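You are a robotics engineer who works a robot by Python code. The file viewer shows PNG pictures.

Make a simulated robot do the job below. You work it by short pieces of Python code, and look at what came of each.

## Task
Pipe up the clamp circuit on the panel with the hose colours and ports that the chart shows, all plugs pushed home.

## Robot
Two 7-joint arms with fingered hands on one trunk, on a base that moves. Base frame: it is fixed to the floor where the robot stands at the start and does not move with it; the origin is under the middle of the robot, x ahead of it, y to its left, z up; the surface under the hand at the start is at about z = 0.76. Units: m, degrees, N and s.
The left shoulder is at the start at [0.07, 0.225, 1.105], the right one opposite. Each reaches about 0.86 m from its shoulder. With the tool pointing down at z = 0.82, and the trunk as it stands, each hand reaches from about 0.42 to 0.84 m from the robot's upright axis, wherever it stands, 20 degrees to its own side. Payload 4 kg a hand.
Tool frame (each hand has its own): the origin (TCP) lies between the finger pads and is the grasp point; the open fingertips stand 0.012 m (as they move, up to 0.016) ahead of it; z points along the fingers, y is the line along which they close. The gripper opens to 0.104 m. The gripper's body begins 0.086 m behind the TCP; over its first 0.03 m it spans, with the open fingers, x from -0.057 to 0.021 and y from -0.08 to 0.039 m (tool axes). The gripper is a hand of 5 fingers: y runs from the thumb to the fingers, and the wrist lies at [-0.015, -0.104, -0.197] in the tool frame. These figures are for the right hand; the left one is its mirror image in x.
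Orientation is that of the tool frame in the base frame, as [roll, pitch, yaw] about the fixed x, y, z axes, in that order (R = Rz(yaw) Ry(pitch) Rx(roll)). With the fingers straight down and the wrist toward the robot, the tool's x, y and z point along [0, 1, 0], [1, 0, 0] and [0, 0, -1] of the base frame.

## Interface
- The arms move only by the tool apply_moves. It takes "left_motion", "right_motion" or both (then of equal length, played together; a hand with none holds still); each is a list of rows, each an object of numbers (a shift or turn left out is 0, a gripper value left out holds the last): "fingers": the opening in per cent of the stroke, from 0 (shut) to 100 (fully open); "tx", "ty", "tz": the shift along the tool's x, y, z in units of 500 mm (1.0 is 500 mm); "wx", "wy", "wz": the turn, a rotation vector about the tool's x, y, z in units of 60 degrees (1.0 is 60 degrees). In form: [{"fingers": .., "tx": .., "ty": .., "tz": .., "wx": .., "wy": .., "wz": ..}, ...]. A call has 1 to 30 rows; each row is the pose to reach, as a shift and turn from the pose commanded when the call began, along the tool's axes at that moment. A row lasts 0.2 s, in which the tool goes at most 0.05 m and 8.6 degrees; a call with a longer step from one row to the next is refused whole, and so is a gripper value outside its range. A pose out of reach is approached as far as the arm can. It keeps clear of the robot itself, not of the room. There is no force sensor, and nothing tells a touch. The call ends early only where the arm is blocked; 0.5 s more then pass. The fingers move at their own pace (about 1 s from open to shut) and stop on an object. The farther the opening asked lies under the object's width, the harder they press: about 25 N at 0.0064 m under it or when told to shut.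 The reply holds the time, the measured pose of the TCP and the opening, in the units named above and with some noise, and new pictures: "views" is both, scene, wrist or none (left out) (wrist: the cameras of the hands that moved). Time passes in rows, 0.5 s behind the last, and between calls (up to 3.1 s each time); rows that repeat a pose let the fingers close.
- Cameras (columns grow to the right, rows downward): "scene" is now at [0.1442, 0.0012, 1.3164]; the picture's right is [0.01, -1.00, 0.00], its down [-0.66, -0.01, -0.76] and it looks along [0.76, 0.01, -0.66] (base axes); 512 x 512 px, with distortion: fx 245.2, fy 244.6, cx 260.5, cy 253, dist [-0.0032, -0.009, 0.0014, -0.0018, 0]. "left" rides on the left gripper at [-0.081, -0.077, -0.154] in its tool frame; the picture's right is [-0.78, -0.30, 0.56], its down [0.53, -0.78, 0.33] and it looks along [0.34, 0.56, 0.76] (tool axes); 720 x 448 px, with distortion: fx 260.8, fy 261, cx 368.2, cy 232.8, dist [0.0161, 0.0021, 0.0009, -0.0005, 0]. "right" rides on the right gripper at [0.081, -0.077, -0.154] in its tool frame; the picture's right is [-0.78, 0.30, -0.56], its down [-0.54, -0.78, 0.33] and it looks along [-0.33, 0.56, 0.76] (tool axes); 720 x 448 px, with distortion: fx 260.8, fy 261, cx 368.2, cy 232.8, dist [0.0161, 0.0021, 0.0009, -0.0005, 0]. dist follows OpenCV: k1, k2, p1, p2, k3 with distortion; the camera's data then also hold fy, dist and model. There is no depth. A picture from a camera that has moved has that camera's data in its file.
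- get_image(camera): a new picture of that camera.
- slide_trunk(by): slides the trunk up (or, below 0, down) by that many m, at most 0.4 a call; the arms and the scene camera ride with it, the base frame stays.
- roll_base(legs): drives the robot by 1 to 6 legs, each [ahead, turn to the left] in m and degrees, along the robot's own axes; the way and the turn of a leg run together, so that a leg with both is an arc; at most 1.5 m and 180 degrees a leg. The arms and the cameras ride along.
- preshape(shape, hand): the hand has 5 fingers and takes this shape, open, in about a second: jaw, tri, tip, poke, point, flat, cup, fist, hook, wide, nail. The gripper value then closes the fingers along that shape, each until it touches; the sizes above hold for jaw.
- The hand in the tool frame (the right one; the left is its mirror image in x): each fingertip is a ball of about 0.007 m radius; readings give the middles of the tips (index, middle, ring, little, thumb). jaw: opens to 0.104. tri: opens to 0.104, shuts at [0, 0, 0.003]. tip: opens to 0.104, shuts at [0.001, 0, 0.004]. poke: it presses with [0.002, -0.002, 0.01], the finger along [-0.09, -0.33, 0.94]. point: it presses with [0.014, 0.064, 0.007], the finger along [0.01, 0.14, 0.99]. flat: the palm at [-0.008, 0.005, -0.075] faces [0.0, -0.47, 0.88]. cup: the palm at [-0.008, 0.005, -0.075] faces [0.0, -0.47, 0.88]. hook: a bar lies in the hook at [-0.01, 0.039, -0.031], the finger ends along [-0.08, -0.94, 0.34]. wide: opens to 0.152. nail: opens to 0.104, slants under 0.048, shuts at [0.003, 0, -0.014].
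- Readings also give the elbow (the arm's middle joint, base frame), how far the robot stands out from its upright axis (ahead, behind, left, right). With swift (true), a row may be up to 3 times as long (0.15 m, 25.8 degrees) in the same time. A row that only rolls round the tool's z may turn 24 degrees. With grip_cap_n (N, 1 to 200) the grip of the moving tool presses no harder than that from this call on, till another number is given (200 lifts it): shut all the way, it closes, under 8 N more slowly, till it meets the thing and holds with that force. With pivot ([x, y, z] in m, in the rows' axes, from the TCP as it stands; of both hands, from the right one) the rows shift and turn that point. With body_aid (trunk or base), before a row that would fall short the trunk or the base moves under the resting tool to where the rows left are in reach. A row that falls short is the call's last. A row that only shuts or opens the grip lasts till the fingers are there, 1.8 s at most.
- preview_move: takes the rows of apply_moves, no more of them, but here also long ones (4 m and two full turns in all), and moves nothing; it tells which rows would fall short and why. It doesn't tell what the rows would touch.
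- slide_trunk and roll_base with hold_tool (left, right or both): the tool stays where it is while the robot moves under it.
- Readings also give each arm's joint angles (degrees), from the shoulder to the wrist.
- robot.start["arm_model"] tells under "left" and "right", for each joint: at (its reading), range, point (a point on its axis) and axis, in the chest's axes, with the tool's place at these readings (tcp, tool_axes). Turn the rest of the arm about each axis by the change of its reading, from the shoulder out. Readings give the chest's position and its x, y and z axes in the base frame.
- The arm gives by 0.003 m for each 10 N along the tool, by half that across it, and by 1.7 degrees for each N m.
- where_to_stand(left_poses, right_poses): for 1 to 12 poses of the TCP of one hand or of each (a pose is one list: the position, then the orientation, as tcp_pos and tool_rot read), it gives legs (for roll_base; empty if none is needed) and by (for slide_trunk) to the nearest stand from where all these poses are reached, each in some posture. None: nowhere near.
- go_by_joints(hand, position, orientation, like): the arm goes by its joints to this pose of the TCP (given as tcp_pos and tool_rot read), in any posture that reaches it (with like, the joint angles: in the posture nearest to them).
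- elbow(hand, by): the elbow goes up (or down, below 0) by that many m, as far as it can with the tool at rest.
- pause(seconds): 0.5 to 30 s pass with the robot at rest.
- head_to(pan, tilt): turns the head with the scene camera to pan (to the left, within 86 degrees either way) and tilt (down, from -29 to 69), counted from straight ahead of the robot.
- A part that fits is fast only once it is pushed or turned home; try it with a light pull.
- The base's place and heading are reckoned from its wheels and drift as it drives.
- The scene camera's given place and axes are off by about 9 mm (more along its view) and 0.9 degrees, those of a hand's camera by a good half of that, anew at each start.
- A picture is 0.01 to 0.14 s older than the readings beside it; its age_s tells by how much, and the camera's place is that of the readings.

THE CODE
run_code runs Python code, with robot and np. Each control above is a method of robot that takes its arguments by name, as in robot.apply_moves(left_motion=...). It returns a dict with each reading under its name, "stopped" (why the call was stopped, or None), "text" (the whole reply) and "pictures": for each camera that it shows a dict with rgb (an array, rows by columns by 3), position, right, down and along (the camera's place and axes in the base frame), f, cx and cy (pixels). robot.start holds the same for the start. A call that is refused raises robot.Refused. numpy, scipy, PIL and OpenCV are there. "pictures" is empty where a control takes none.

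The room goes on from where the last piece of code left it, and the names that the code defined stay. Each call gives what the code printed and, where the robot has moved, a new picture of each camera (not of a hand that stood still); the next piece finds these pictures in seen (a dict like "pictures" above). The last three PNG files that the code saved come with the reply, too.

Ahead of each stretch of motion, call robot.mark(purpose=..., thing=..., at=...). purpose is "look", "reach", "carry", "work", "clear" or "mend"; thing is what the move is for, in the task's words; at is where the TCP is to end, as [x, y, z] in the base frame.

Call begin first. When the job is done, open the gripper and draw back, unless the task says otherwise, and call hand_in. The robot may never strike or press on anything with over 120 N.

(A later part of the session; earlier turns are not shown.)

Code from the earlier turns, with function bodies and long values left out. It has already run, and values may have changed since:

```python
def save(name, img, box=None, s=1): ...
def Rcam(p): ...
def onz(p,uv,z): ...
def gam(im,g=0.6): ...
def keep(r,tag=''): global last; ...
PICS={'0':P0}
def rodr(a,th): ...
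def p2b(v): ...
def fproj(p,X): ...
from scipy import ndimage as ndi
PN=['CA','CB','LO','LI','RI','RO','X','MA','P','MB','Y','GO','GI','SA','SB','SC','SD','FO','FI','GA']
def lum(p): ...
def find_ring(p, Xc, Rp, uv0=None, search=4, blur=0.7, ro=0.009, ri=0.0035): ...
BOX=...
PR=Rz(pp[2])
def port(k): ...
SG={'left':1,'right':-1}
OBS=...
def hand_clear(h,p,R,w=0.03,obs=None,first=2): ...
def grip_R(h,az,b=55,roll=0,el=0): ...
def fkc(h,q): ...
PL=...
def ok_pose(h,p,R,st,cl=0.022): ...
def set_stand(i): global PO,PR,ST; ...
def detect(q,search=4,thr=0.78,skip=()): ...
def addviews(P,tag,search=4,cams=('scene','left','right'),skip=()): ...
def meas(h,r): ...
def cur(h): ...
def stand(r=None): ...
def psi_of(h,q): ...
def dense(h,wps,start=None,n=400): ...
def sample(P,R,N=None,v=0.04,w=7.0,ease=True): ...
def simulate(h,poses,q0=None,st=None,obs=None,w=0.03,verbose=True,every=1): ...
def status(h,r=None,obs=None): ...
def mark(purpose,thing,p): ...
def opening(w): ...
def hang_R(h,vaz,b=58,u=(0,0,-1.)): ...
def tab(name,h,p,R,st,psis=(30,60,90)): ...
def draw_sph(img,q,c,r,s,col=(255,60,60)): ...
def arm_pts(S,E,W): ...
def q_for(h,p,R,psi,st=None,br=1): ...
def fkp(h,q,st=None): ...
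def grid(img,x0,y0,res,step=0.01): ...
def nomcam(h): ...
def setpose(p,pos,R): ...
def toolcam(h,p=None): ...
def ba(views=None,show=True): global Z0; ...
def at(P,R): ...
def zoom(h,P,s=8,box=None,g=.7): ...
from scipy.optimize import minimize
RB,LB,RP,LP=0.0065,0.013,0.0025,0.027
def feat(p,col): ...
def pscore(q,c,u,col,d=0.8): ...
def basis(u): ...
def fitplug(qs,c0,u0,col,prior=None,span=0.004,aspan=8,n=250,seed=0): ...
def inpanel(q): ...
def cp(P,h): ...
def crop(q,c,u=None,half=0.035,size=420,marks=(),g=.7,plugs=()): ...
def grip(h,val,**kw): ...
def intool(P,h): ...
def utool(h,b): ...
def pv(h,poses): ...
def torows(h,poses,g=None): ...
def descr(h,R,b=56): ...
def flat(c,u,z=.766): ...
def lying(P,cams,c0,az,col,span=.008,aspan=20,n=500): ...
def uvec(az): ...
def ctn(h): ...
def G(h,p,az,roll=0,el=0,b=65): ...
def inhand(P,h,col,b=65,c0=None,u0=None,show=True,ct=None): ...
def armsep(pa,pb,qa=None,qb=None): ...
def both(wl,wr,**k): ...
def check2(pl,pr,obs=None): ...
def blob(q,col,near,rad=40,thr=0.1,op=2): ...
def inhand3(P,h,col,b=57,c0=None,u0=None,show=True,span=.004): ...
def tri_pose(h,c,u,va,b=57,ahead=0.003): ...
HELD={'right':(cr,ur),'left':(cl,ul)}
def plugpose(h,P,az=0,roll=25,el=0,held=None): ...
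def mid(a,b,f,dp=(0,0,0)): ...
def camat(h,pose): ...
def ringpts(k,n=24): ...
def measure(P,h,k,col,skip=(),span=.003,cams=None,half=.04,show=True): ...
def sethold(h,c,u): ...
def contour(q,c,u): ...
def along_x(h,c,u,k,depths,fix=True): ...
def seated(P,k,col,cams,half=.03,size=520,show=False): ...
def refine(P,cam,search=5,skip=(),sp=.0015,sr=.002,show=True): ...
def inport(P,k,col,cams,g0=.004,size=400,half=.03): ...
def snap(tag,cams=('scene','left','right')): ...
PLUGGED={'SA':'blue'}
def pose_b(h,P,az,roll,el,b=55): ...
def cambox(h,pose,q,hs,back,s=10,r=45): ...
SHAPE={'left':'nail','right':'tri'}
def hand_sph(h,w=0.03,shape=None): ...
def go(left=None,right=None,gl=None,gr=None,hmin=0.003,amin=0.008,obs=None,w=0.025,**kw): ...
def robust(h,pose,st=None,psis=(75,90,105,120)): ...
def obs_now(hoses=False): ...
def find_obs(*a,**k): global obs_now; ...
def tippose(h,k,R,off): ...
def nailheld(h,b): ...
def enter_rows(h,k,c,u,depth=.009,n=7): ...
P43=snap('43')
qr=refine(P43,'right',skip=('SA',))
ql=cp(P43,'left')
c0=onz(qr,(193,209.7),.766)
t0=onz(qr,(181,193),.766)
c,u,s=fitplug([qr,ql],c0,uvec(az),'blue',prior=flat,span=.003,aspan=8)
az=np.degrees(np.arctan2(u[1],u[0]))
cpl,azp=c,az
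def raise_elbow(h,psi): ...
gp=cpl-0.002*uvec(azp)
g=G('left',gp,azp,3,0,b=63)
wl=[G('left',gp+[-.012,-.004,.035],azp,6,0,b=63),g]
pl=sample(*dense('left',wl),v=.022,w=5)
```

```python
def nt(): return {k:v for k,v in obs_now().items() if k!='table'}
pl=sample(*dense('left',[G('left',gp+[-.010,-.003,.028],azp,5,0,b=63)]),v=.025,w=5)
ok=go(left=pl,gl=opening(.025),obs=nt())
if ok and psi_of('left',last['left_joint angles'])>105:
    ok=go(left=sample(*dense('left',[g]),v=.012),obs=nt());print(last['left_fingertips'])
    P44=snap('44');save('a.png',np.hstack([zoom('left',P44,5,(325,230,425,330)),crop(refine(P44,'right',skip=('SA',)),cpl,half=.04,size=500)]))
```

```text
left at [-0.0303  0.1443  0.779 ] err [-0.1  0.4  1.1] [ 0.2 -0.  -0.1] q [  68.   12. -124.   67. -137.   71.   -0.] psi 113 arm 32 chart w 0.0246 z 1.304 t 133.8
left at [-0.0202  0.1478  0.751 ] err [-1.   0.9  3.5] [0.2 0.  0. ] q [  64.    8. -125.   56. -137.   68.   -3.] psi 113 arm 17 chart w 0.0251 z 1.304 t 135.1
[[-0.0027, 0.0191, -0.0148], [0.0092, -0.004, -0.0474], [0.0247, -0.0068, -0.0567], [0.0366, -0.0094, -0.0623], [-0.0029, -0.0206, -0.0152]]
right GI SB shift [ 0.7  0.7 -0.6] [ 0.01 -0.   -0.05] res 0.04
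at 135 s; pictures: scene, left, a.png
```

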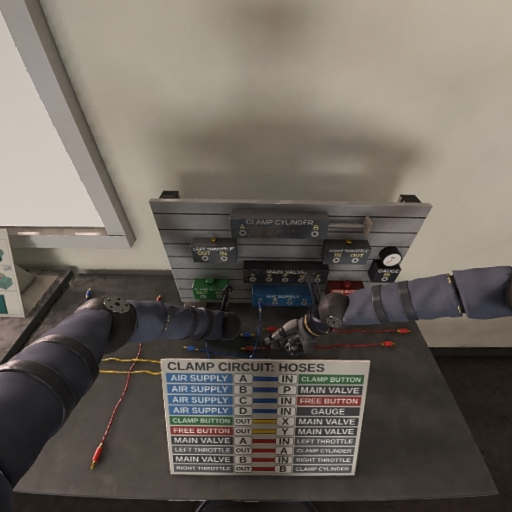

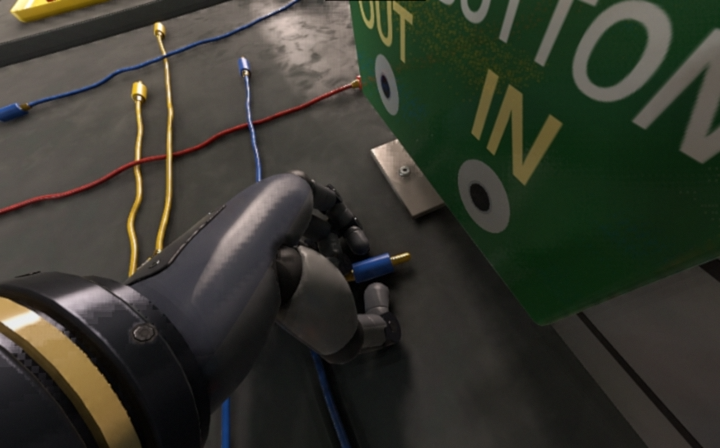

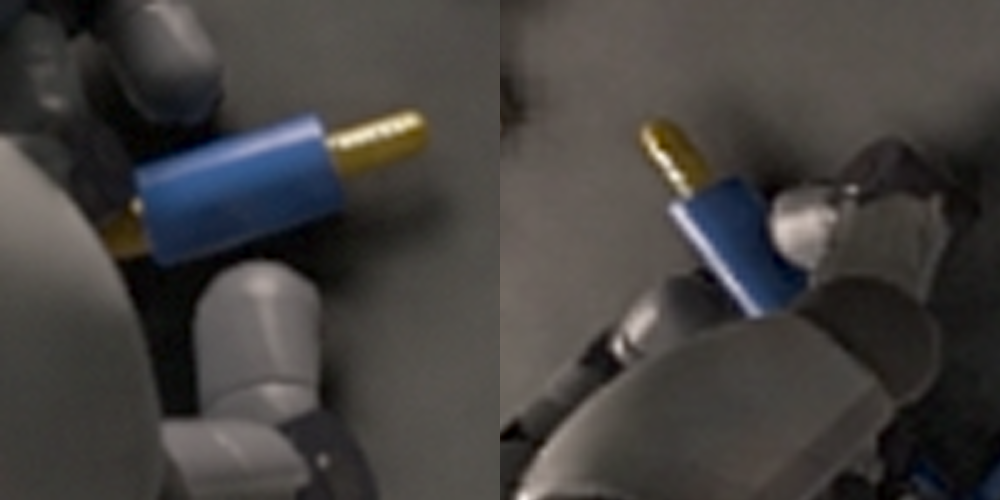

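```python
r=keep(robot.apply_moves(left_motion=[{'fingers':0}]*5,grip_cap_n=5));print(r['left_grip_width'],r['left_fingertips'][0],r['left_fingertips'][4])
HELD['left']=nailheld('left',63);RL=grip_R('left',0,58,15);tg=tippose('left','GI',RL,[-.0125,0,0])
p,R=cur('left');up=[(p+[-z*.3,0,z],R) for z in(.004,.010,.018)]
pl=up+sample(*dense('left',[mid(up[-1],tg,.5,(-.008,0,0)),tg],start=up[-1]),v=.022,w=5)[1:]
mark('carry','blue plug to clamp button IN',tg[0])
go(left=pl,obs=nt())
def find_ring_wide(*a,**k): return find_ring(*a,**k)
def detect(q,search=4,thr=0.78,skip=()):
    det={}
    for k in PN:
        if k in skip or k in PLUGGED: continue
        Xb=p2b(port(k));v=Xb-q['position'];gz=abs(v@PR[:,0])/np.linalg.norm(v)
        if v@q['along']<0.3*np.linalg.norm(v) or gz<0.1: continue
        uv,s=find_ring(q,Xb,PR,search=search,ro=.0092)
        if uv is not None and s>thr: det[k]=(uv,s)
    return det
P45=snap('45',('left','right'));c,u,im,qs=measure(P45,'left','GI','blue',half=.03,span=.004);sethold('left',c,u);print(HELD['left'],last['left_fingertips'][0],last['left_fingertips'][4]);save('a.png',im)
```

```text
0.011 [-0.0035, 0.0113, -0.0154] [-0.0021, -0.0134, -0.0164]
left at [-0.0338  0.1055  0.8624] err [0.8 0.5 1. ] [ 0.2 -0.3 -0.1] q [  75.   18. -117.   83. -135.   78.   10.] psi 106 arm 67 chart w 0.0089 z 1.305 t 139.6
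left GI shift [-0.3  1.1  0.1] [0.02 0.   0.01] res 0.01
right GO GI SB shift [-0.3  0.3 -0.4] [-0.03  0.01 -0.04] res 0.17
tip-port mm [-10.8   0.6   1.2] az -0.7 el 12.1 vs held [-0.8  0.6  0.9] [51.0, 29.0]
(array([-0.003 ,  0.0006, -0.0113]), array([-0.9348, -0.0652,  0.3493])) [-0.003, 0.012, -0.0136] [-0.0026, -0.0126, -0.0143]
at 140 s; pictures: scene, left, a.png
```

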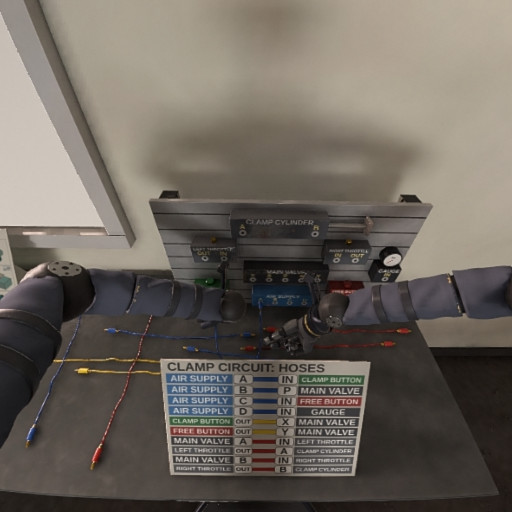

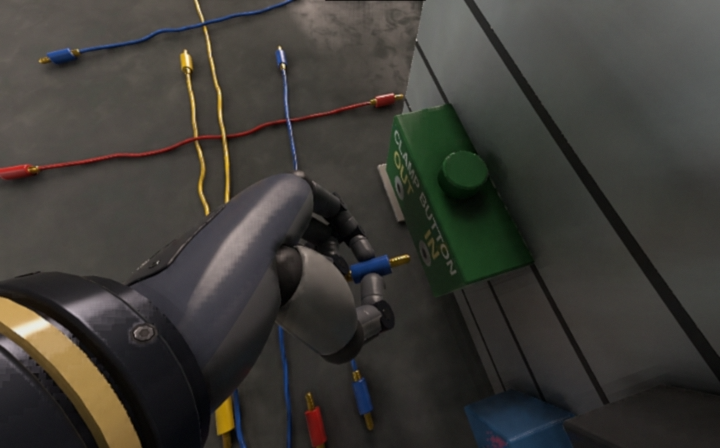

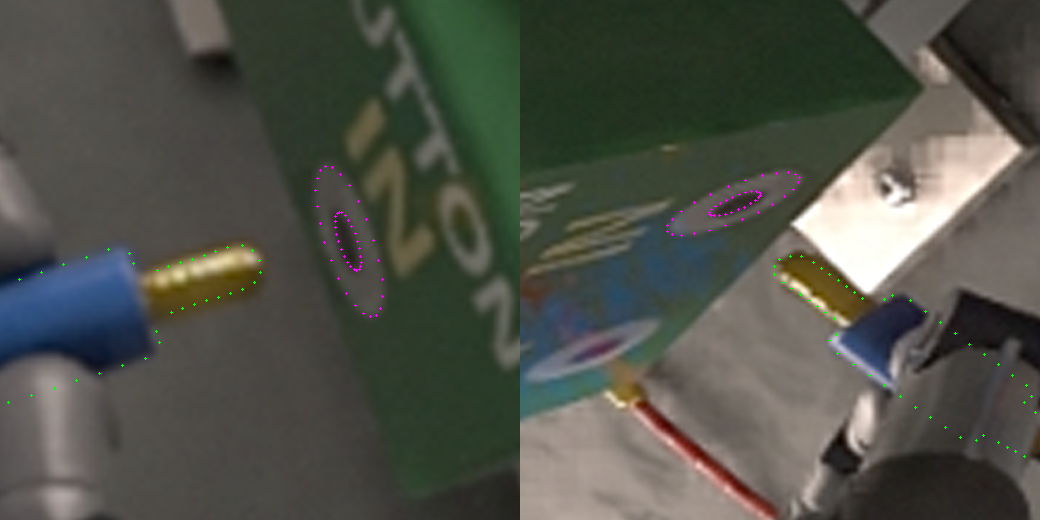

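```python
FACE={0:(-.184,.052,1.122,1.178),1:(.05,.158,1.033,1.088),2:(-.31,-.202,1.033,1.088),3:(-.218,.026,.947,1.003),4:(.082,.186,.863,.918),5:(-.194,.002,.833,.888),6:(-.348,-.244,.863,.918),7:(-.425,-.357,.958,1.012)}
def occluded(q,X,hands,extra=()):
    o=q['position'];d=X-o;Ld=np.linalg.norm(d,axis=1);d=d/Ld[:,None];m=np.zeros(len(X),bool);S_=list(extra)
    for h,(p,R) in hands.items():
        s=hand_sph(h,.014)[:22];S_+=list(np.c_[s[:,:3]@R.T+p,s[:,3]+.004])
    for s in S_:
        t=d@(s[:3]-o);m|=(t>0)&(t<Ld+.005)&(np.linalg.norm(o+t[:,None]*d-s[:3],axis=1)<s[3])
    return m
def plugsph(c,u): return [np.r_[c+s*u,r_] for s,r_ in((.025,.006),(.018,.006),(.009,.009),(0,.009),(-.01,.009),(-.02,.006))]
def track(q,qref,k,exq=(),exr=(),hands=None,hands_ref=None):
    """shift camera q so that the lettering near port k matches the refined view qref"""
    y0,y1,z0,z1=FACE[BOX[k]];K=port(k);Y,Z=np.meshgrid(np.arange(max(y0,K[1]-.05),min(y1,K[1]+.05),.0008),np.arange(z0,z1,.0008));X=np.c_[0*Y.ravel(),Y.ravel(),Z.ravel()]
    ex=[s for kk in PLUGGED for s in plugsph(port(kk)-[LB,0,0],np.array([1.,0,0]))]
    ins=lambda qq:(lambda uv:(uv[:,0]>8)&(uv[:,0]<711)&(uv[:,1]>8)&(uv[:,1]<440))(fproj(qq,X))
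    ok=~occluded(q,X,hands,list(exq)+ex)&~occluded(qref,X,hands_ref,list(exr)+ex)&ins(q)&ins(qref)
    if ok.sum()<300: print('track: too little');return q
    hp=lambda qq:(lambda g:ndi.gaussian_filter(g,.7)-ndi.gaussian_filter(g,4))(lum(qq)**.5)
    A_,B_=hp(qref),hp(q);sm=lambda I,uv:ndi.map_coordinates(I,uv.T[::-1],order=1);a=sm(A_,fproj(qref,X[ok]));a=(a-a.mean())/a.std()
    def f(t):
        qq=dict(q,position=q['position']+t*1e-3);b=sm(B_,fproj(qq,X[ok]));return -np.mean(a*(b-b.mean())/b.std())+0.004*(t@t)
    g=np.arange(-3,3.1,1.);t0=min((np.array([x,y,0.]) for x in g for y in g),key=f);s=minimize(f,t0,method='Nelder-Mead',options=dict(xatol=.02,fatol=1e-5,initial_simplex=t0+np.vstack([np.zeros(3),.5*np.eye(3)])))
    print('track',s.x.round(1),'ncc %.2f'%(-s.fun+.004*s.x@s.x));return dict(q,position=q['position']+s.x*1e-3)
REF={}
def setref(h,k,qs,c,u):
    o='left' if h=='right' else 'right';REF.update(h=h,k=k,q={h:qs[0],o:qs[1]},plug=plugsph(c,u),hands={x:cur(x) for x in SG},raw={})
    for x in SG: q0=cp(LASTP,x);REF['raw'][x]=(REF['q'][x]['position']-q0['position'],Rcam(REF['q'][x])@Rcam(q0).T)
def tracked(P,c,u):
    out=[]
    for x in(REF['h'],'left' if REF['h']=='right' else 'right'):
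        q=cp(P,x);dp,dR=REF['raw'][x];q=setpose(q,q['position']+dp,dR@Rcam(q));out.append(track(q,REF['q'][x],REF['k'],plugsph(c,u),REF['plug'],{y:cur(y) for y in SG},REF['hands']))
    return out
def heldnow(h): p,R=cur(h);return R@HELD[h][0]+p,R@HELD[h][1]
def measure2(P,h,k,col,half=.025,span=.002):
    c0,u0=heldnow(h);qs=tracked(P,c0,u0)
    c,u,s=fitplug(qs,c0,u0,col,span=span,aspan=5,n=120,prior=lambda c,u:((u-u0)**2).sum()/.08**2);b=c+(LP-RP)*u
    print('ball-port mm',((b-port(k))*1e3).round(1),'az %.1f el %.1f'%(np.degrees(np.arctan2(u[1],u[0])),np.degrees(np.arcsin(u[2]))),[float(x) for x in s])
    return c,u,np.hstack([crop(q,b,half=half,marks=[ringpts(k)],plugs=[(c,u)],size=420) for q in qs])
LASTP=P45;setref('left','GI',qs,c,u)
p,R=cur('left');d=c+(LP-RP)*u-port('GI');tg=(p+np.array([-.0042,0,0])-d,R)
mark('work','blue plug into clamp button IN',port('GI')+[-.014,0,-.012])
go(left=[mid((p,R),tg,f) for f in(.35,.8,1)],quiet=True)
P46=snap('46',('left','right'));c,u,im=measure2(P46,'left','GI','blue');sethold('left',c,u);print(HELD['left']);save('a.png',im)
```

```text
track [-0.3 -0.2 -0. ] ncc 0.96
track [ 0.  0. -0.] ncc 0.99
ball-port mm [-5.  -0.8  0.1] az -1.1 el 12.5 [51.0, 25.0]
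(array([-0.0023, -0.    , -0.0116]), array([-0.9358, -0.0741,  0.3446]))
at 141 s; pictures: scene, left, a.png
```

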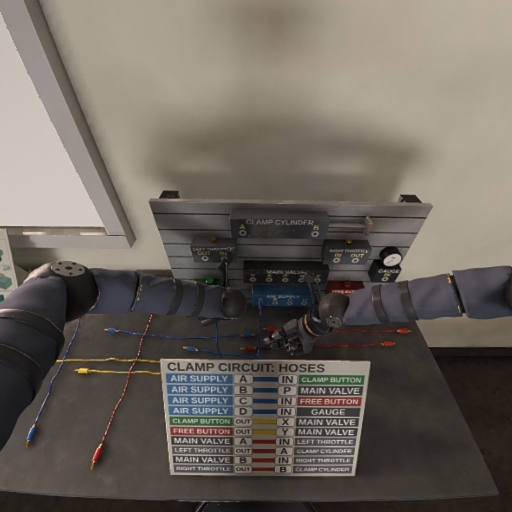

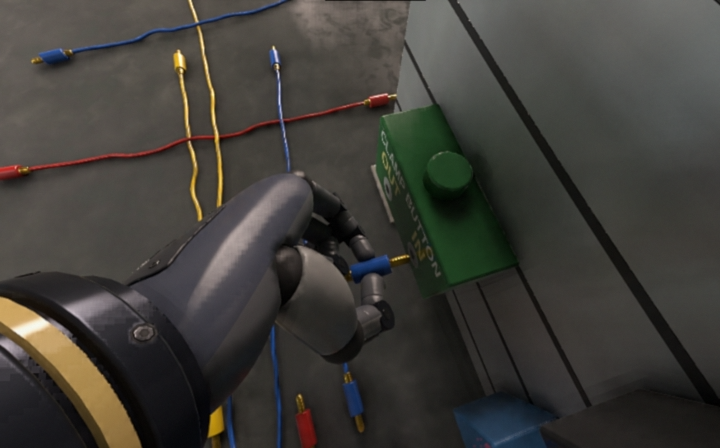

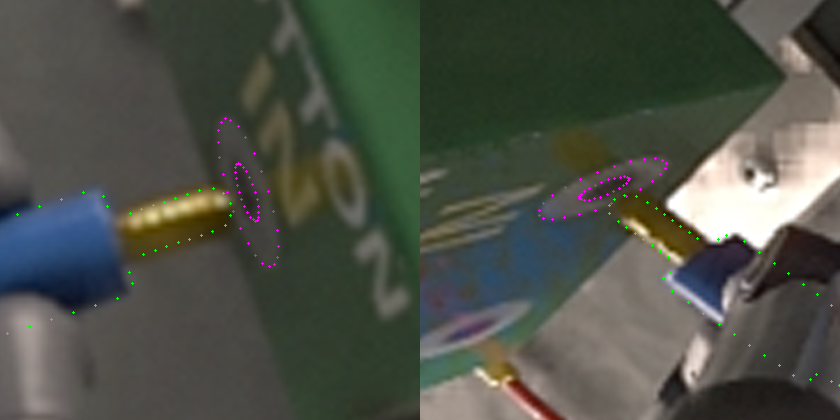

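```python
def enter_rows(h,k,c,u,depth=.008):
    p,R=cur(h);K=port(k);rows=[];ex=np.array([1.,0,0])
    for xb,f in zip([-.004,-.002,-.0003,.001,.002,.0035,depth-RP],[0,0,.15,.5,.85,1,1]):
        uu=u*(1-f)+ex*f;uu/=np.linalg.norm(uu);rows.append((p+(K+xb*ex-(LP-RP)*uu)-c,R))
    return rows
go(left=enter_rows('left','GI',c,u))
def contour_in(q,c,u):
    P,N,K=_contour(q,c,u);ok=P[:,0]<-.0005;return P[ok],N[ok],K[ok]
_contour=contour
def inport(P,k,col,g0=.004,size=420,half=.025,qs=None):
    global contour
    K=port(k);ex=np.array([1.,0,0]);qs=qs or tracked(P,K-[LB+g0,0,0],ex)
    def prior(c,u):
        t=(K[0]+.002-c[0])/u[0];return (((c+t*u-K)[1:])**2).sum()/.0004**2+(min(0,K[0]-c[0]-LB+.0005)/.0003)**2
    contour=contour_in
    try:
        best=None
        for g in sorted({g0,0.,.004,.008}):
            r=fitplug(qs,K-[LB+g,0,0],ex,col,prior=prior,span=.001,aspan=4,n=30);v=sum(r[2])-prior(r[0],r[1])
            if best is None or v>best[0]: best=(v,r)
        c,u,s=best[1];im=np.hstack([crop(q,K-[.012,0,0],half=half,marks=[ringpts(k)[:24]],plugs=[(c,u)],size=size) for q in qs])
    finally: contour=_contour
    print(k,'gap %.1f az %.1f el %.1f centre off'%((K[0]-c[0]-LB)*1e3,np.degrees(np.arctan2(u[1],u[0])),np.degrees(np.arcsin(u[2]))),((c-K)[1:]*1e3).round(1),[float(x) for x in s])
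    return c,u,im
P47=snap('47',('left','right'));c,u,im=inport(P47,'GI','blue',.006);save('a.png',im);print(last['left_fingertips'][0],last['left_fingertips'][4]);p,R=cur('left');print(R.T@(c-p))
```

```text
left at [-0.0148  0.1052  0.8669] err [-0.1  1.5  1.1] [ 0.2 -0.3 -0. ] q [  76.   17. -116.   79. -134.   76.    7.] psi 106 arm 81 chart w 0.0088 z 1.305 t 142.4
track [-0.4 -0.3  0.1] ncc 0.82
track [ 0. -0. -0.] ncc 0.96
GI gap 10.1 az 1.5 el 7.3 centre off [-0.5 -3.1] [34.0, 19.0]
[-0.003, 0.012, -0.0136] [-0.0018, -0.0129, -0.0163]
[ 0.0028  0.0004 -0.0111]
at 143 s; pictures: scene, left, a.png
```

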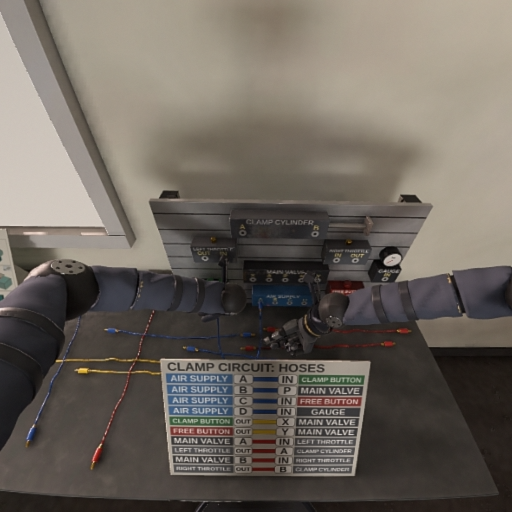

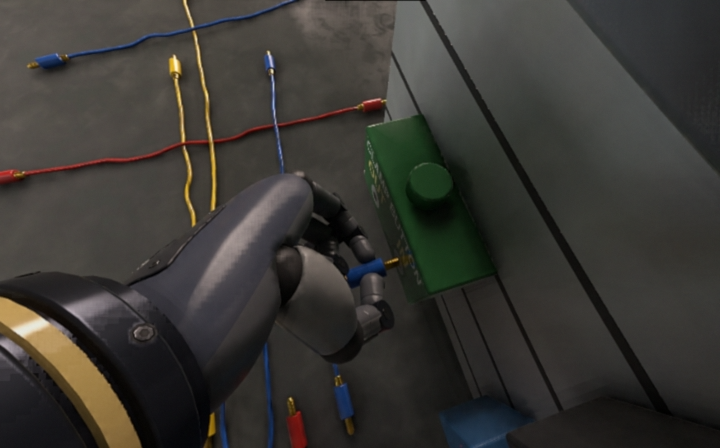

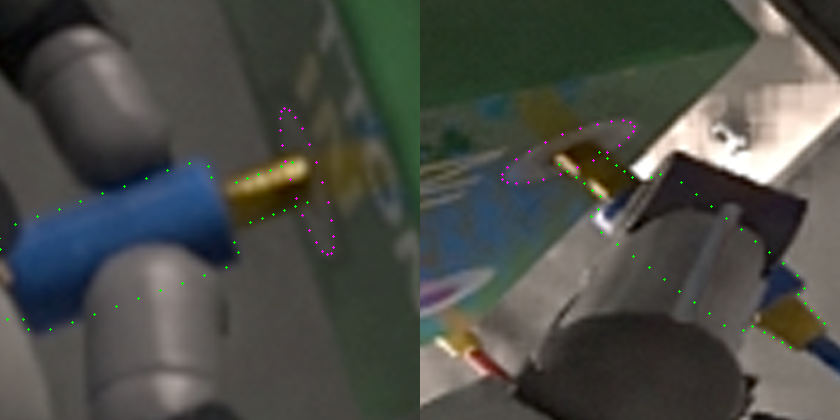

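```python
p,R=cur('left');go(left=[(p+[0,.0002,.0012],R),(p+[0,.0005,.0028],R),(p+[.001,.0005,.0033],R),(p+[.003,.0005,.0033],R)])
P48=snap('48',('left','right'));c,u,im=inport(P48,'GI','blue',.007);save('a.png',im);print(last['left_fingertips'][0],last['left_fingertips'][4]);p,R=cur('left');print(R.T@(c-p))
```

```text
left at [-0.0118  0.1057  0.8702] err [0.3 0.8 1.1] [ 0.2 -0.3 -0.1] q [  76.   17. -116.   79. -134.   76.    7.] psi 106 arm 85 chart w 0.0088 z 1.305 t 143.7
track [-0.4 -0.1 -0. ] ncc 0.69
track [-0.  -0.  -0.1] ncc 0.95
GI gap 9.0 az 1.7 el -0.2 centre off [-0.5  0.2] [26.0, 16.0]
[-0.003, 0.012, -0.0136] [-0.0018, -0.0129, -0.0163]
[ 0.0045 -0.0002 -0.0119]
at 144 s; pictures: scene, left, a.png
```

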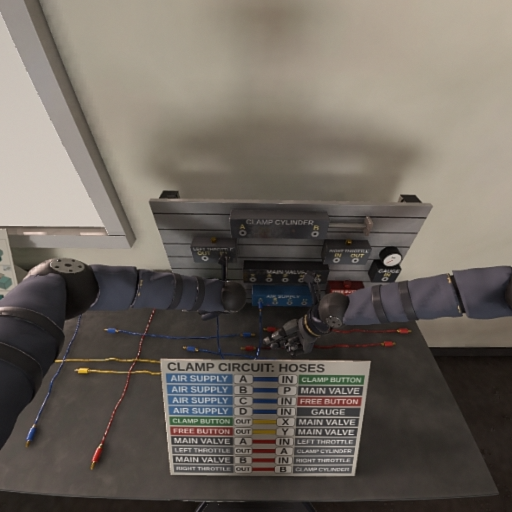

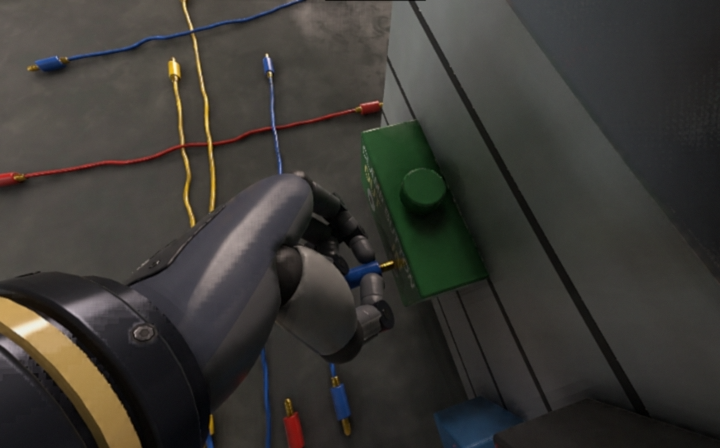

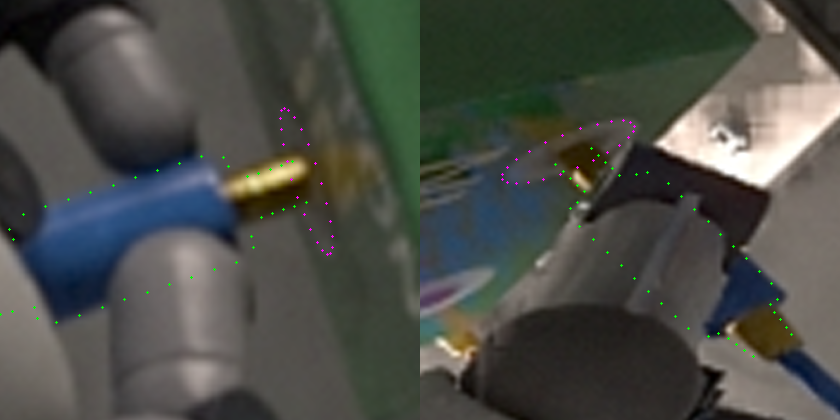

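```python
def about(pose,pt,Rd): p,R=pose;return (pt+Rd@(p-pt),Rd@R)
p,R=cur('left');bm=p+R@np.array([-.0025,0,-.0145]);ax=R[:,1]*np.sign(R[1,1])
rows=[(p,R)]*2
for d,a in((.001,1),(.0025,2.5),(.004,3.5),(.0052,4)):
    pp_,RR=about((p,R),bm,rodr(ax,-np.radians(a)));rows.append((pp_+[d,0,0],RR))
print(descr('left',rows[-1][1],58),hand_clear('left',*rows[-1],.012))
go(left=rows,gl=0,grip_cap_n=11,hmin=0.0,w=.012)
P49=snap('49',('left','right'));c,u,im=inport(P49,'GI','blue',.006);save('a.png',im);print(last['left_fingertips'][0],last['left_fingertips'][4]);p,R=cur('left');print(R.T@(c-p))
```

```text
az 1 el 4 roll 15 (np.float64(0.005578432023648789), 'gb', np.int64(2))
left at [-0.0057  0.1058  0.8706] err [-1.   1.4  1.2] [ 0.1 -0.1 -0.2] q [  75.   16. -117.   79. -137.   76.   11.] psi 106 arm 76 chart w 0.0083 z 1.305 t 145.4
track [-1.4 -0.1 -0.5] ncc 0.81
track [-0.   0.   0.1] ncc 0.92
GI gap 7.4 az 1.8 el 2.3 centre off [-0.6 -0.9] [19.0, 16.0]
[-0.0037, 0.0105, -0.0136] [-0.0027, -0.0136, -0.0154]
[ 0.0082  0.     -0.0138]
at 145 s; pictures: scene, left, a.png
```

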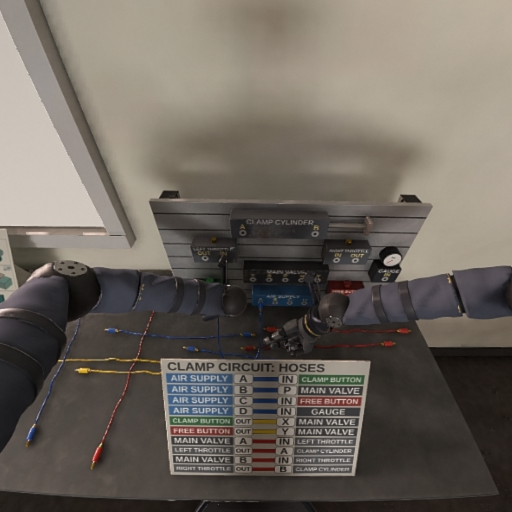

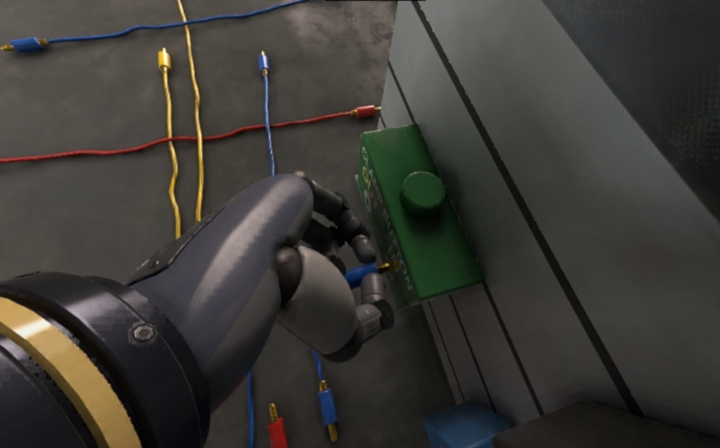

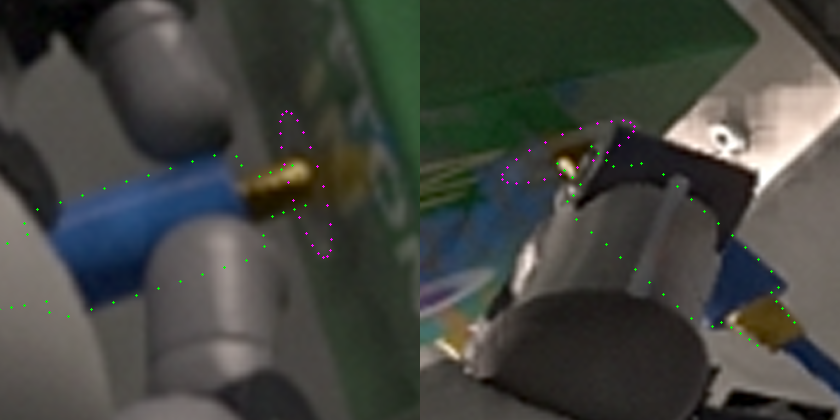

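```python
def tri_port(h,k,gap,roll,b=52,ahead=.0045,off=(0,0)):
    R=grip_R(h,0,b,roll);return (port(k)+[-(gap+LB+ahead),off[0],off[1]]-R@np.array([0,0,.0036]),R)
p,R=cur('left');g=tri_port('left','GI',.0078,15);stage=(g[0]+np.array([-.003,0,0]),g[1])
pl=[(p,R)]*3+sample(*dense('left',[stage]),v=.01,w=4)
mark('mend','blue plug in clamp button IN',g[0])
go(left=pl,gl=opening(.03),hmin=-.002)
P50=snap('50',('left','right'));c,u,im=inport(P50,'GI','blue',.007);save('a.png',im)
if abs(u[2])<.15 and c[0]>-.024:
    r=keep(robot.preshape(shape='tri',hand='left'));SHAPE['left']='tri';print(r['left_fingertips'])
```

```text
left at [-0.0305  0.1087  0.8803] err [0.5 0.2 0. ] [ 0.1 -0.1  0.1] q [  76.   18. -118.   86. -140.   80.   16.] psi 106 arm 61 chart w 0.0308 z 1.305 t 148.3
track [-0.2  0.1  0. ] ncc 0.95
track [-0.2  0.2  0.1] ncc 0.97
GI gap 8.7 az 1.7 el 3.7 centre off [-0.5 -1.5] [45.0, 19.0]
[[-0.0081, 0.0567, 0.0036], [0.0083, 0.0528, 0.0044], [0.0247, -0.0076, -0.0562], [0.0362, -0.0082, -0.0617], [-0.0007, -0.0577, 0.0027]]
at 149 s; pictures: scene, left, a.png
```

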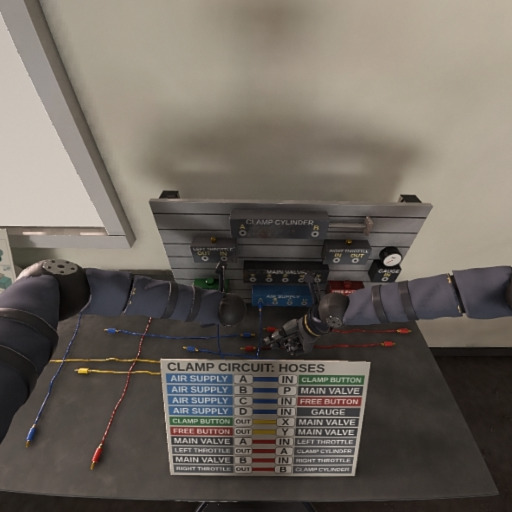

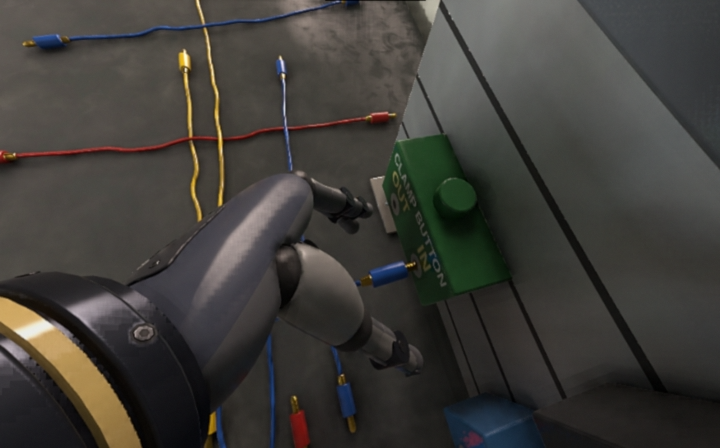

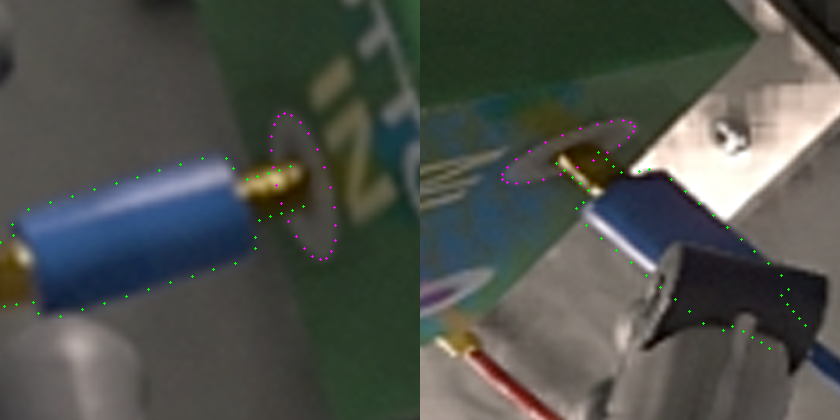

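```python
import inspect, time
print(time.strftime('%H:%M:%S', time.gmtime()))
names=[k for k,v in globals().items() if callable(v) and getattr(v,'__module__',None) in (None,'__main__') or (callable(v) and hasattr(v,'__code__') and v.__code__.co_filename.startswith('<'))]
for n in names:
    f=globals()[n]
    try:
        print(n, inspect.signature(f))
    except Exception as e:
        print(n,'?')
status()
```

```text
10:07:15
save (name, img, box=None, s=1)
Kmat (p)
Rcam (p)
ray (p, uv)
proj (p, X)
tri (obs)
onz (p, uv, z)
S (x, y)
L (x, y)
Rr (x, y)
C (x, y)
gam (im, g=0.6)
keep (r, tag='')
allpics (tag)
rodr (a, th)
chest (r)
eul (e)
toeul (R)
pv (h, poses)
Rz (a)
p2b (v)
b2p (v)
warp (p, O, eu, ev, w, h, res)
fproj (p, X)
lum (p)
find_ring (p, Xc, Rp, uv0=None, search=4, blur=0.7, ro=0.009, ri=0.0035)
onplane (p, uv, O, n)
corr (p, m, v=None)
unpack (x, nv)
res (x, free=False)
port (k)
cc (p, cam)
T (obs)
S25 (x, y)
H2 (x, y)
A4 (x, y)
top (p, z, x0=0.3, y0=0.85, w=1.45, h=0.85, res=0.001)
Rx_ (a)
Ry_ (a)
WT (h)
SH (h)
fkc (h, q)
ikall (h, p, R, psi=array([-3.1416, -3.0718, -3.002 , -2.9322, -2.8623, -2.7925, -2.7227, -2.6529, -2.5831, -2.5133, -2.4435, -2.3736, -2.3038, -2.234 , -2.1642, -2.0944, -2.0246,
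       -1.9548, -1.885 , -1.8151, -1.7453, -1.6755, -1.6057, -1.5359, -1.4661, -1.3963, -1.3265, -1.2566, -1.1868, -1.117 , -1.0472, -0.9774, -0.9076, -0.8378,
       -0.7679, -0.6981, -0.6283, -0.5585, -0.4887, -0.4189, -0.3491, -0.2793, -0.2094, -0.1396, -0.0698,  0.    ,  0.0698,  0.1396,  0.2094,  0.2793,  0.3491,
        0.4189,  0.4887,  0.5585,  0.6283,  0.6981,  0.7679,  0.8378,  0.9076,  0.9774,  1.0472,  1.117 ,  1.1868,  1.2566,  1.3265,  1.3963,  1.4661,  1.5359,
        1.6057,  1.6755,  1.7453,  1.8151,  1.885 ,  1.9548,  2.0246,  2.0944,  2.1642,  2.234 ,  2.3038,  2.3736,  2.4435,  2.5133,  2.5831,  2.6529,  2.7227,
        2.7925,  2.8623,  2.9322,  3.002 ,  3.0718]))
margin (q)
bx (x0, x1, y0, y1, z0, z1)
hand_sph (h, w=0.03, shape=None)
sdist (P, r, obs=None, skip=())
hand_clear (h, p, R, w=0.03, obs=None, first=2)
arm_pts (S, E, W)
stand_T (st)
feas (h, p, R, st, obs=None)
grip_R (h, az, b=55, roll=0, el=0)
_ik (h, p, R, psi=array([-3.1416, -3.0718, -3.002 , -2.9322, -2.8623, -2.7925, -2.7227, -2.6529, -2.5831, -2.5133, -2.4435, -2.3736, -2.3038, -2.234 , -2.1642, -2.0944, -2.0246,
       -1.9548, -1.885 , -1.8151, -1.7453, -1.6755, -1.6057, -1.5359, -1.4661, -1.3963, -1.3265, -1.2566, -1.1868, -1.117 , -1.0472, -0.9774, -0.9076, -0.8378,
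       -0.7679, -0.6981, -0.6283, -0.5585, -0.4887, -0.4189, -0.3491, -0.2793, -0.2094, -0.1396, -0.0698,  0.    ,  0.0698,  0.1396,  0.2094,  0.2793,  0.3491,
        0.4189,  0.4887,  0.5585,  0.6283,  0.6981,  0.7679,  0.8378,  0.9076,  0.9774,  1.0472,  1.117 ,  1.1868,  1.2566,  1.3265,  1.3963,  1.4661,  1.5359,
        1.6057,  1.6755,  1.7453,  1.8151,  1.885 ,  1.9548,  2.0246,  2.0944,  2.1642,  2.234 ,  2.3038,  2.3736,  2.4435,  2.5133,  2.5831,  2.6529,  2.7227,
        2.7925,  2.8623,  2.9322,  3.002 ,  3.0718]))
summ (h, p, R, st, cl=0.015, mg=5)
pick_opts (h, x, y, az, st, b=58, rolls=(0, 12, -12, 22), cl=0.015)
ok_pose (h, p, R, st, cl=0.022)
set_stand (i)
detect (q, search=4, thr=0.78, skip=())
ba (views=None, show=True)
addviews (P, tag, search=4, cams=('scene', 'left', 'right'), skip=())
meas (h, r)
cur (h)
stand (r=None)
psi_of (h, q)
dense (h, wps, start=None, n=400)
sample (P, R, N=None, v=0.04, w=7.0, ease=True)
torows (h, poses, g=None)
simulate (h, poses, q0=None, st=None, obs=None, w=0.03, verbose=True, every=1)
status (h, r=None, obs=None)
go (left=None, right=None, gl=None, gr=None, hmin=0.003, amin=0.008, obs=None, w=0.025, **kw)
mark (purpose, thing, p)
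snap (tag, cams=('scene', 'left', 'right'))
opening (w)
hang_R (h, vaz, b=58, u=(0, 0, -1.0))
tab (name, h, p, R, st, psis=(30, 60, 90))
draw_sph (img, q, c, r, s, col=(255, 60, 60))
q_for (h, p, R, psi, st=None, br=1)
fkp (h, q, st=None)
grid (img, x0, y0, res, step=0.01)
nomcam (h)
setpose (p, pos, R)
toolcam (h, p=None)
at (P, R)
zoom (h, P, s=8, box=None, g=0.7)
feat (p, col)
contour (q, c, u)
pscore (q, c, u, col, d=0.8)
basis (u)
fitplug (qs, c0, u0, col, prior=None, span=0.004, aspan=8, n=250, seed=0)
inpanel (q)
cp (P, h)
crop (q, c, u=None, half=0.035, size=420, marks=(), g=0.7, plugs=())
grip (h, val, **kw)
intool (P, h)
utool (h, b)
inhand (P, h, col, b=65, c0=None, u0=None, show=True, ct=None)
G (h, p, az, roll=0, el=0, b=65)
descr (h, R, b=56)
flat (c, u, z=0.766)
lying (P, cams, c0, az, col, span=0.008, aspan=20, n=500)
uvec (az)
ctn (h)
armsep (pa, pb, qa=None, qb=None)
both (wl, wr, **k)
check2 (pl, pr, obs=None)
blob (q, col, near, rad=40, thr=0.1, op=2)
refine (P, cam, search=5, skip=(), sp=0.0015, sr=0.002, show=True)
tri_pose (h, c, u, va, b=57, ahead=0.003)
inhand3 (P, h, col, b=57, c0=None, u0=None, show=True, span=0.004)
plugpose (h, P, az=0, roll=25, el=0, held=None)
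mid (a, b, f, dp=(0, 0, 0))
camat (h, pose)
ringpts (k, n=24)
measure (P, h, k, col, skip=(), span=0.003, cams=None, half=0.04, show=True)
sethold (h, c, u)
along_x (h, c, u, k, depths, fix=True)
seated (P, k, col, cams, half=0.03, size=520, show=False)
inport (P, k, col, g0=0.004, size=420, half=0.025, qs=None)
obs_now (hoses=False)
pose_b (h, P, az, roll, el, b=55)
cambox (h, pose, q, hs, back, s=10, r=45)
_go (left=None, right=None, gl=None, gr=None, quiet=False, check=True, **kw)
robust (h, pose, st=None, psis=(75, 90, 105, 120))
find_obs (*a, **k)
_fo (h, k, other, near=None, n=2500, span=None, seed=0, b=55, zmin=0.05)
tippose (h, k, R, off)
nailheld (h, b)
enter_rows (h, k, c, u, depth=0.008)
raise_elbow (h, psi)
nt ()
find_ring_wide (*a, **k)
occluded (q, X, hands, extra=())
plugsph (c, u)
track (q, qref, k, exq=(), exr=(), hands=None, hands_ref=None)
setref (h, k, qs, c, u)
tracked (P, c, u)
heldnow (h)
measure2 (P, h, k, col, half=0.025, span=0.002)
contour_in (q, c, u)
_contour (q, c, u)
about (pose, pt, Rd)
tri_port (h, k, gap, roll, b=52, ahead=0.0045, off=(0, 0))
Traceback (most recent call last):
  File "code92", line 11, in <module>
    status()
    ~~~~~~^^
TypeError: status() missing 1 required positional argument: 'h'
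at 149 s; pictures: none, as the robot has not moved
```

```python
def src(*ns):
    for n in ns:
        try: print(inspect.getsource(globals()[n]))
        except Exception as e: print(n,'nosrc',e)
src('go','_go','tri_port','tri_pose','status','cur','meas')
import linecache
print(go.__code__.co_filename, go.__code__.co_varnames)
```

```text
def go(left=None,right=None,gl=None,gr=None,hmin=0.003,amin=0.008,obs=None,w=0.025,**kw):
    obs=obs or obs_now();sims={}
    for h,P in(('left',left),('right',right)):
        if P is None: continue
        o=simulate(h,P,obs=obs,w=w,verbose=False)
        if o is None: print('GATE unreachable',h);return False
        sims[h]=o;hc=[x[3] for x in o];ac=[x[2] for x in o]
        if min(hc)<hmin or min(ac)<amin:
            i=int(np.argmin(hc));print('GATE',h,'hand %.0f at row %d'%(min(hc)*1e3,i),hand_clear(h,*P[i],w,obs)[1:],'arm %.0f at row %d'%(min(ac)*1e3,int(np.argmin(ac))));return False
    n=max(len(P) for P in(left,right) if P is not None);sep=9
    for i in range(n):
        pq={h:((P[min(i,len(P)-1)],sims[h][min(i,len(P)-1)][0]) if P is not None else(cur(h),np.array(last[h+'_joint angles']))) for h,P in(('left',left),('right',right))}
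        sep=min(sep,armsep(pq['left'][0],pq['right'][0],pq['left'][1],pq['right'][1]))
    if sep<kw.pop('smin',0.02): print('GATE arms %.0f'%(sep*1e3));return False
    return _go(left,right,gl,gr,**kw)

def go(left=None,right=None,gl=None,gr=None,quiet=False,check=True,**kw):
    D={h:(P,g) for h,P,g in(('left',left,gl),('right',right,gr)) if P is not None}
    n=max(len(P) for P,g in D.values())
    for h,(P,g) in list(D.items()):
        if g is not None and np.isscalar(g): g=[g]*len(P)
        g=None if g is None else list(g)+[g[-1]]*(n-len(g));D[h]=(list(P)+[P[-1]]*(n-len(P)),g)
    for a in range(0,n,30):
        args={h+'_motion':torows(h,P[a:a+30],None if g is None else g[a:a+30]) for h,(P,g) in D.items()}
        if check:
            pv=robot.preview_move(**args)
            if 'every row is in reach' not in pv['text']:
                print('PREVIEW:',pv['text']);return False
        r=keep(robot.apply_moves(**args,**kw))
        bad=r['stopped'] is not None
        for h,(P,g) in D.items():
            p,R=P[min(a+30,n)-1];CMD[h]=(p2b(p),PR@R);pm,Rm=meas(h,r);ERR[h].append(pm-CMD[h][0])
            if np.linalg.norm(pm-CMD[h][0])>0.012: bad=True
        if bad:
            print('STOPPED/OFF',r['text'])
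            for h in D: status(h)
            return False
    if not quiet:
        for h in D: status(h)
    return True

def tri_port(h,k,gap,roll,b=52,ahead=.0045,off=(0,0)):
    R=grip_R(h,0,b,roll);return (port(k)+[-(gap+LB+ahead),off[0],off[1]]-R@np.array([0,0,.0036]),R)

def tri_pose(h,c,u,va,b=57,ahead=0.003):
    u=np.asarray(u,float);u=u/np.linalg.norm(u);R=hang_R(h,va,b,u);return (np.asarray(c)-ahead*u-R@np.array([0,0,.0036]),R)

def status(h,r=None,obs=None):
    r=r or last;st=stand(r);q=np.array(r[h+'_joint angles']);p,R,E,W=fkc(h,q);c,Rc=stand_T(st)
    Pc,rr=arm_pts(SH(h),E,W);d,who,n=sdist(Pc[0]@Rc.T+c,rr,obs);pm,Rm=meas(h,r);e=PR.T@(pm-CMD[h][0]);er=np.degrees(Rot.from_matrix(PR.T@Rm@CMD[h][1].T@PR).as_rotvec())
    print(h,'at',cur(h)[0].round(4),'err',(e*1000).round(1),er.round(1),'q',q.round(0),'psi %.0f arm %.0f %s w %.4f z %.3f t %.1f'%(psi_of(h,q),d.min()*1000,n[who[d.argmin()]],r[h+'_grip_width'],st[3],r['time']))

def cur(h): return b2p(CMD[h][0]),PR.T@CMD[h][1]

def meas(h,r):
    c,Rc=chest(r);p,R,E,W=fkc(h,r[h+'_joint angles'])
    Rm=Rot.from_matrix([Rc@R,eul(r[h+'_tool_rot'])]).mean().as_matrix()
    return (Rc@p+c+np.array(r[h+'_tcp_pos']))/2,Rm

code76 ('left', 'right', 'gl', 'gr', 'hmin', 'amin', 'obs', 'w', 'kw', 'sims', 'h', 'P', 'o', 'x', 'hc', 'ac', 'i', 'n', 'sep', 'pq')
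at 149 s; pictures: none, as the robot has not moved
```

```python
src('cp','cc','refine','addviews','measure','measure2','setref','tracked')
status('left');status('right');print(stand(),SHAPE,PLUGGED,LB,LP,RP,SG)
print({k:(v[0].round(3),v[1].round(3)) if isinstance(v,tuple) else v for k,v in OBS.items()})
print(PL)
```

```text
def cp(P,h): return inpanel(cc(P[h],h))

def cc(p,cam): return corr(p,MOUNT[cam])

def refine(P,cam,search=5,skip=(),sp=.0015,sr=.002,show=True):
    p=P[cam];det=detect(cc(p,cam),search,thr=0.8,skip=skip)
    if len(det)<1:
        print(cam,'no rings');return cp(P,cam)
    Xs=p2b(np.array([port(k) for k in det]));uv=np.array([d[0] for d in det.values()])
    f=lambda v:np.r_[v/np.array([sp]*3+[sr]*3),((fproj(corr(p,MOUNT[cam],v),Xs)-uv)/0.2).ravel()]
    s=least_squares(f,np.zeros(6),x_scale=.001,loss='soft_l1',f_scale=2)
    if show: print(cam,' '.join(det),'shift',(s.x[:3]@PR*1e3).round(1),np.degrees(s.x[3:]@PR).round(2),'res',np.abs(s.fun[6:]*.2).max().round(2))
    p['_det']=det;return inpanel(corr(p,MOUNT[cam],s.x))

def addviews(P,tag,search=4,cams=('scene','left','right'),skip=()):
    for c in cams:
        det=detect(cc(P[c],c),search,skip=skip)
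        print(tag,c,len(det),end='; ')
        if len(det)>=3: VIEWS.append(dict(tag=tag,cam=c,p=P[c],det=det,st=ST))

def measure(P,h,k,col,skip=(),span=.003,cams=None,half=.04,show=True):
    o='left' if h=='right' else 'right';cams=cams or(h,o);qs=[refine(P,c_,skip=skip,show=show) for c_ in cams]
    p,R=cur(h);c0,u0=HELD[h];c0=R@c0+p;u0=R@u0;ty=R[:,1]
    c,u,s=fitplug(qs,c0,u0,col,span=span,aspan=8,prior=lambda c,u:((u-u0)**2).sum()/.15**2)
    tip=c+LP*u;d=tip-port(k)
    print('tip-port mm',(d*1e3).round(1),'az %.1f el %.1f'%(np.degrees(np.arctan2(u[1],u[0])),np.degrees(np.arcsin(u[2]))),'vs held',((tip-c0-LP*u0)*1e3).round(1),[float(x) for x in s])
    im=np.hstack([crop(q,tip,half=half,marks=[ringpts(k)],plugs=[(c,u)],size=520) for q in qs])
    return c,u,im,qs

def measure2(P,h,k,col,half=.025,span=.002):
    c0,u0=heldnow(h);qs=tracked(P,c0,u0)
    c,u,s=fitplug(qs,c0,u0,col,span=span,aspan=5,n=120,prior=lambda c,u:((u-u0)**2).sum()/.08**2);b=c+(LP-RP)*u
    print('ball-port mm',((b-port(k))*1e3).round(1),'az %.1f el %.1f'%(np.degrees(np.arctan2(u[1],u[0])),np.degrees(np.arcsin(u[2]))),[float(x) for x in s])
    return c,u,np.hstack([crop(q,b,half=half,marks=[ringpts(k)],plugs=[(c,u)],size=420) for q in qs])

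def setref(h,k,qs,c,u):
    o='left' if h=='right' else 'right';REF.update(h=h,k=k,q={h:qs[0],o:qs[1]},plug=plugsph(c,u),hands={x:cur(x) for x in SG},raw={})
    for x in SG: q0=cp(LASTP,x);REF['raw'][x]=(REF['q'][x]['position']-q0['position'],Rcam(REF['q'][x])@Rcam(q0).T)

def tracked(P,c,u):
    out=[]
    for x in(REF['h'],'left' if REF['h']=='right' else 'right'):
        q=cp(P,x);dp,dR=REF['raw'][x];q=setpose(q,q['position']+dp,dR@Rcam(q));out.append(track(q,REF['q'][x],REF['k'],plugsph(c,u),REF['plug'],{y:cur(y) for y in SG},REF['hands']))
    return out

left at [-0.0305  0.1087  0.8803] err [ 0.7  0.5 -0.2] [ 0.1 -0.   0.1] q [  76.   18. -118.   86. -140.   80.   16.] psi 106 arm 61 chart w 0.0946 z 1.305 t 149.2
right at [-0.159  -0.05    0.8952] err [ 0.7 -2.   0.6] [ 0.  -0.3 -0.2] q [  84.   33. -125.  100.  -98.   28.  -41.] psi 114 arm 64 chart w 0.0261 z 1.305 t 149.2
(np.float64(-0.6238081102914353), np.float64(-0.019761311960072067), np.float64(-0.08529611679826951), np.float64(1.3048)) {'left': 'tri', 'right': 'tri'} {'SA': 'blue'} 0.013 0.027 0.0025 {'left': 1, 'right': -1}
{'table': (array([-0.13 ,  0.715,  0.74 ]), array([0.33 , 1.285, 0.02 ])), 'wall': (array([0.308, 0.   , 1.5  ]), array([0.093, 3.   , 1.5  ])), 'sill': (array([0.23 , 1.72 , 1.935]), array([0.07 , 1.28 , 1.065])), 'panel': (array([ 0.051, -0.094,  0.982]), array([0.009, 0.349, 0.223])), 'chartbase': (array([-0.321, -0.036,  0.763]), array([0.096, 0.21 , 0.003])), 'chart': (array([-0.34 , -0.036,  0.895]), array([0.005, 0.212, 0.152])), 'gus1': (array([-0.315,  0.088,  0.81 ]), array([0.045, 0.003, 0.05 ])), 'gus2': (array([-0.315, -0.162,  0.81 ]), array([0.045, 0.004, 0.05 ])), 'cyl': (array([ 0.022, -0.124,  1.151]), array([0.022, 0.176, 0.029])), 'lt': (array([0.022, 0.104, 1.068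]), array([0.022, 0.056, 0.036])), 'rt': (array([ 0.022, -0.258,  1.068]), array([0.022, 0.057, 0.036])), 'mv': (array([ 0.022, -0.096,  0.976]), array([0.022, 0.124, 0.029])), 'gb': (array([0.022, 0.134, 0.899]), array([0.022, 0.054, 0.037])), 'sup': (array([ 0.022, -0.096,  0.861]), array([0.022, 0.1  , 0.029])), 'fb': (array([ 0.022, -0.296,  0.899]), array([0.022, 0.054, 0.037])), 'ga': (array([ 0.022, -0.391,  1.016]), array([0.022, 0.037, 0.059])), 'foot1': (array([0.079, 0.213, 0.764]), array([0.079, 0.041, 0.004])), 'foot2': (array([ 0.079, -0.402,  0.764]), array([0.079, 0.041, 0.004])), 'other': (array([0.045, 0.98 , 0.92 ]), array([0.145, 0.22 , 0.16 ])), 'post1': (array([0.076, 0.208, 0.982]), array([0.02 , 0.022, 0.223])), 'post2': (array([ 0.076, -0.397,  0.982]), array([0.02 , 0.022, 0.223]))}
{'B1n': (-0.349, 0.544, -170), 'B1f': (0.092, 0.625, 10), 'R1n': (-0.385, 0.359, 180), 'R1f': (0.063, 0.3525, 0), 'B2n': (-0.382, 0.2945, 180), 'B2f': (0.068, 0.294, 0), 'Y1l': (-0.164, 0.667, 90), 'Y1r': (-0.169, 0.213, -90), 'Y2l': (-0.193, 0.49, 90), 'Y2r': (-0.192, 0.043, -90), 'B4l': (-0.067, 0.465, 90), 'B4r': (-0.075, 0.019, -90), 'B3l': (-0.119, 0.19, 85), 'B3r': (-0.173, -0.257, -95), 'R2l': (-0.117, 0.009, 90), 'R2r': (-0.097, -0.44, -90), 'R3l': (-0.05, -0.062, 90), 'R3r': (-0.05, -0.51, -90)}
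at 149 s; pictures: none, as the robot has not moved
```

```python
P=snap('w2_0')
save('s.png',gam(P['scene']['rgb'],.8),s=2)
save('l.png',gam(P['left']['rgb'],.8),s=1.5)
save('r.png',gam(P['right']['rgb'],.8),s=1.5)
```

```text
at 151 s; pictures: s.png, l.png, r.png
```

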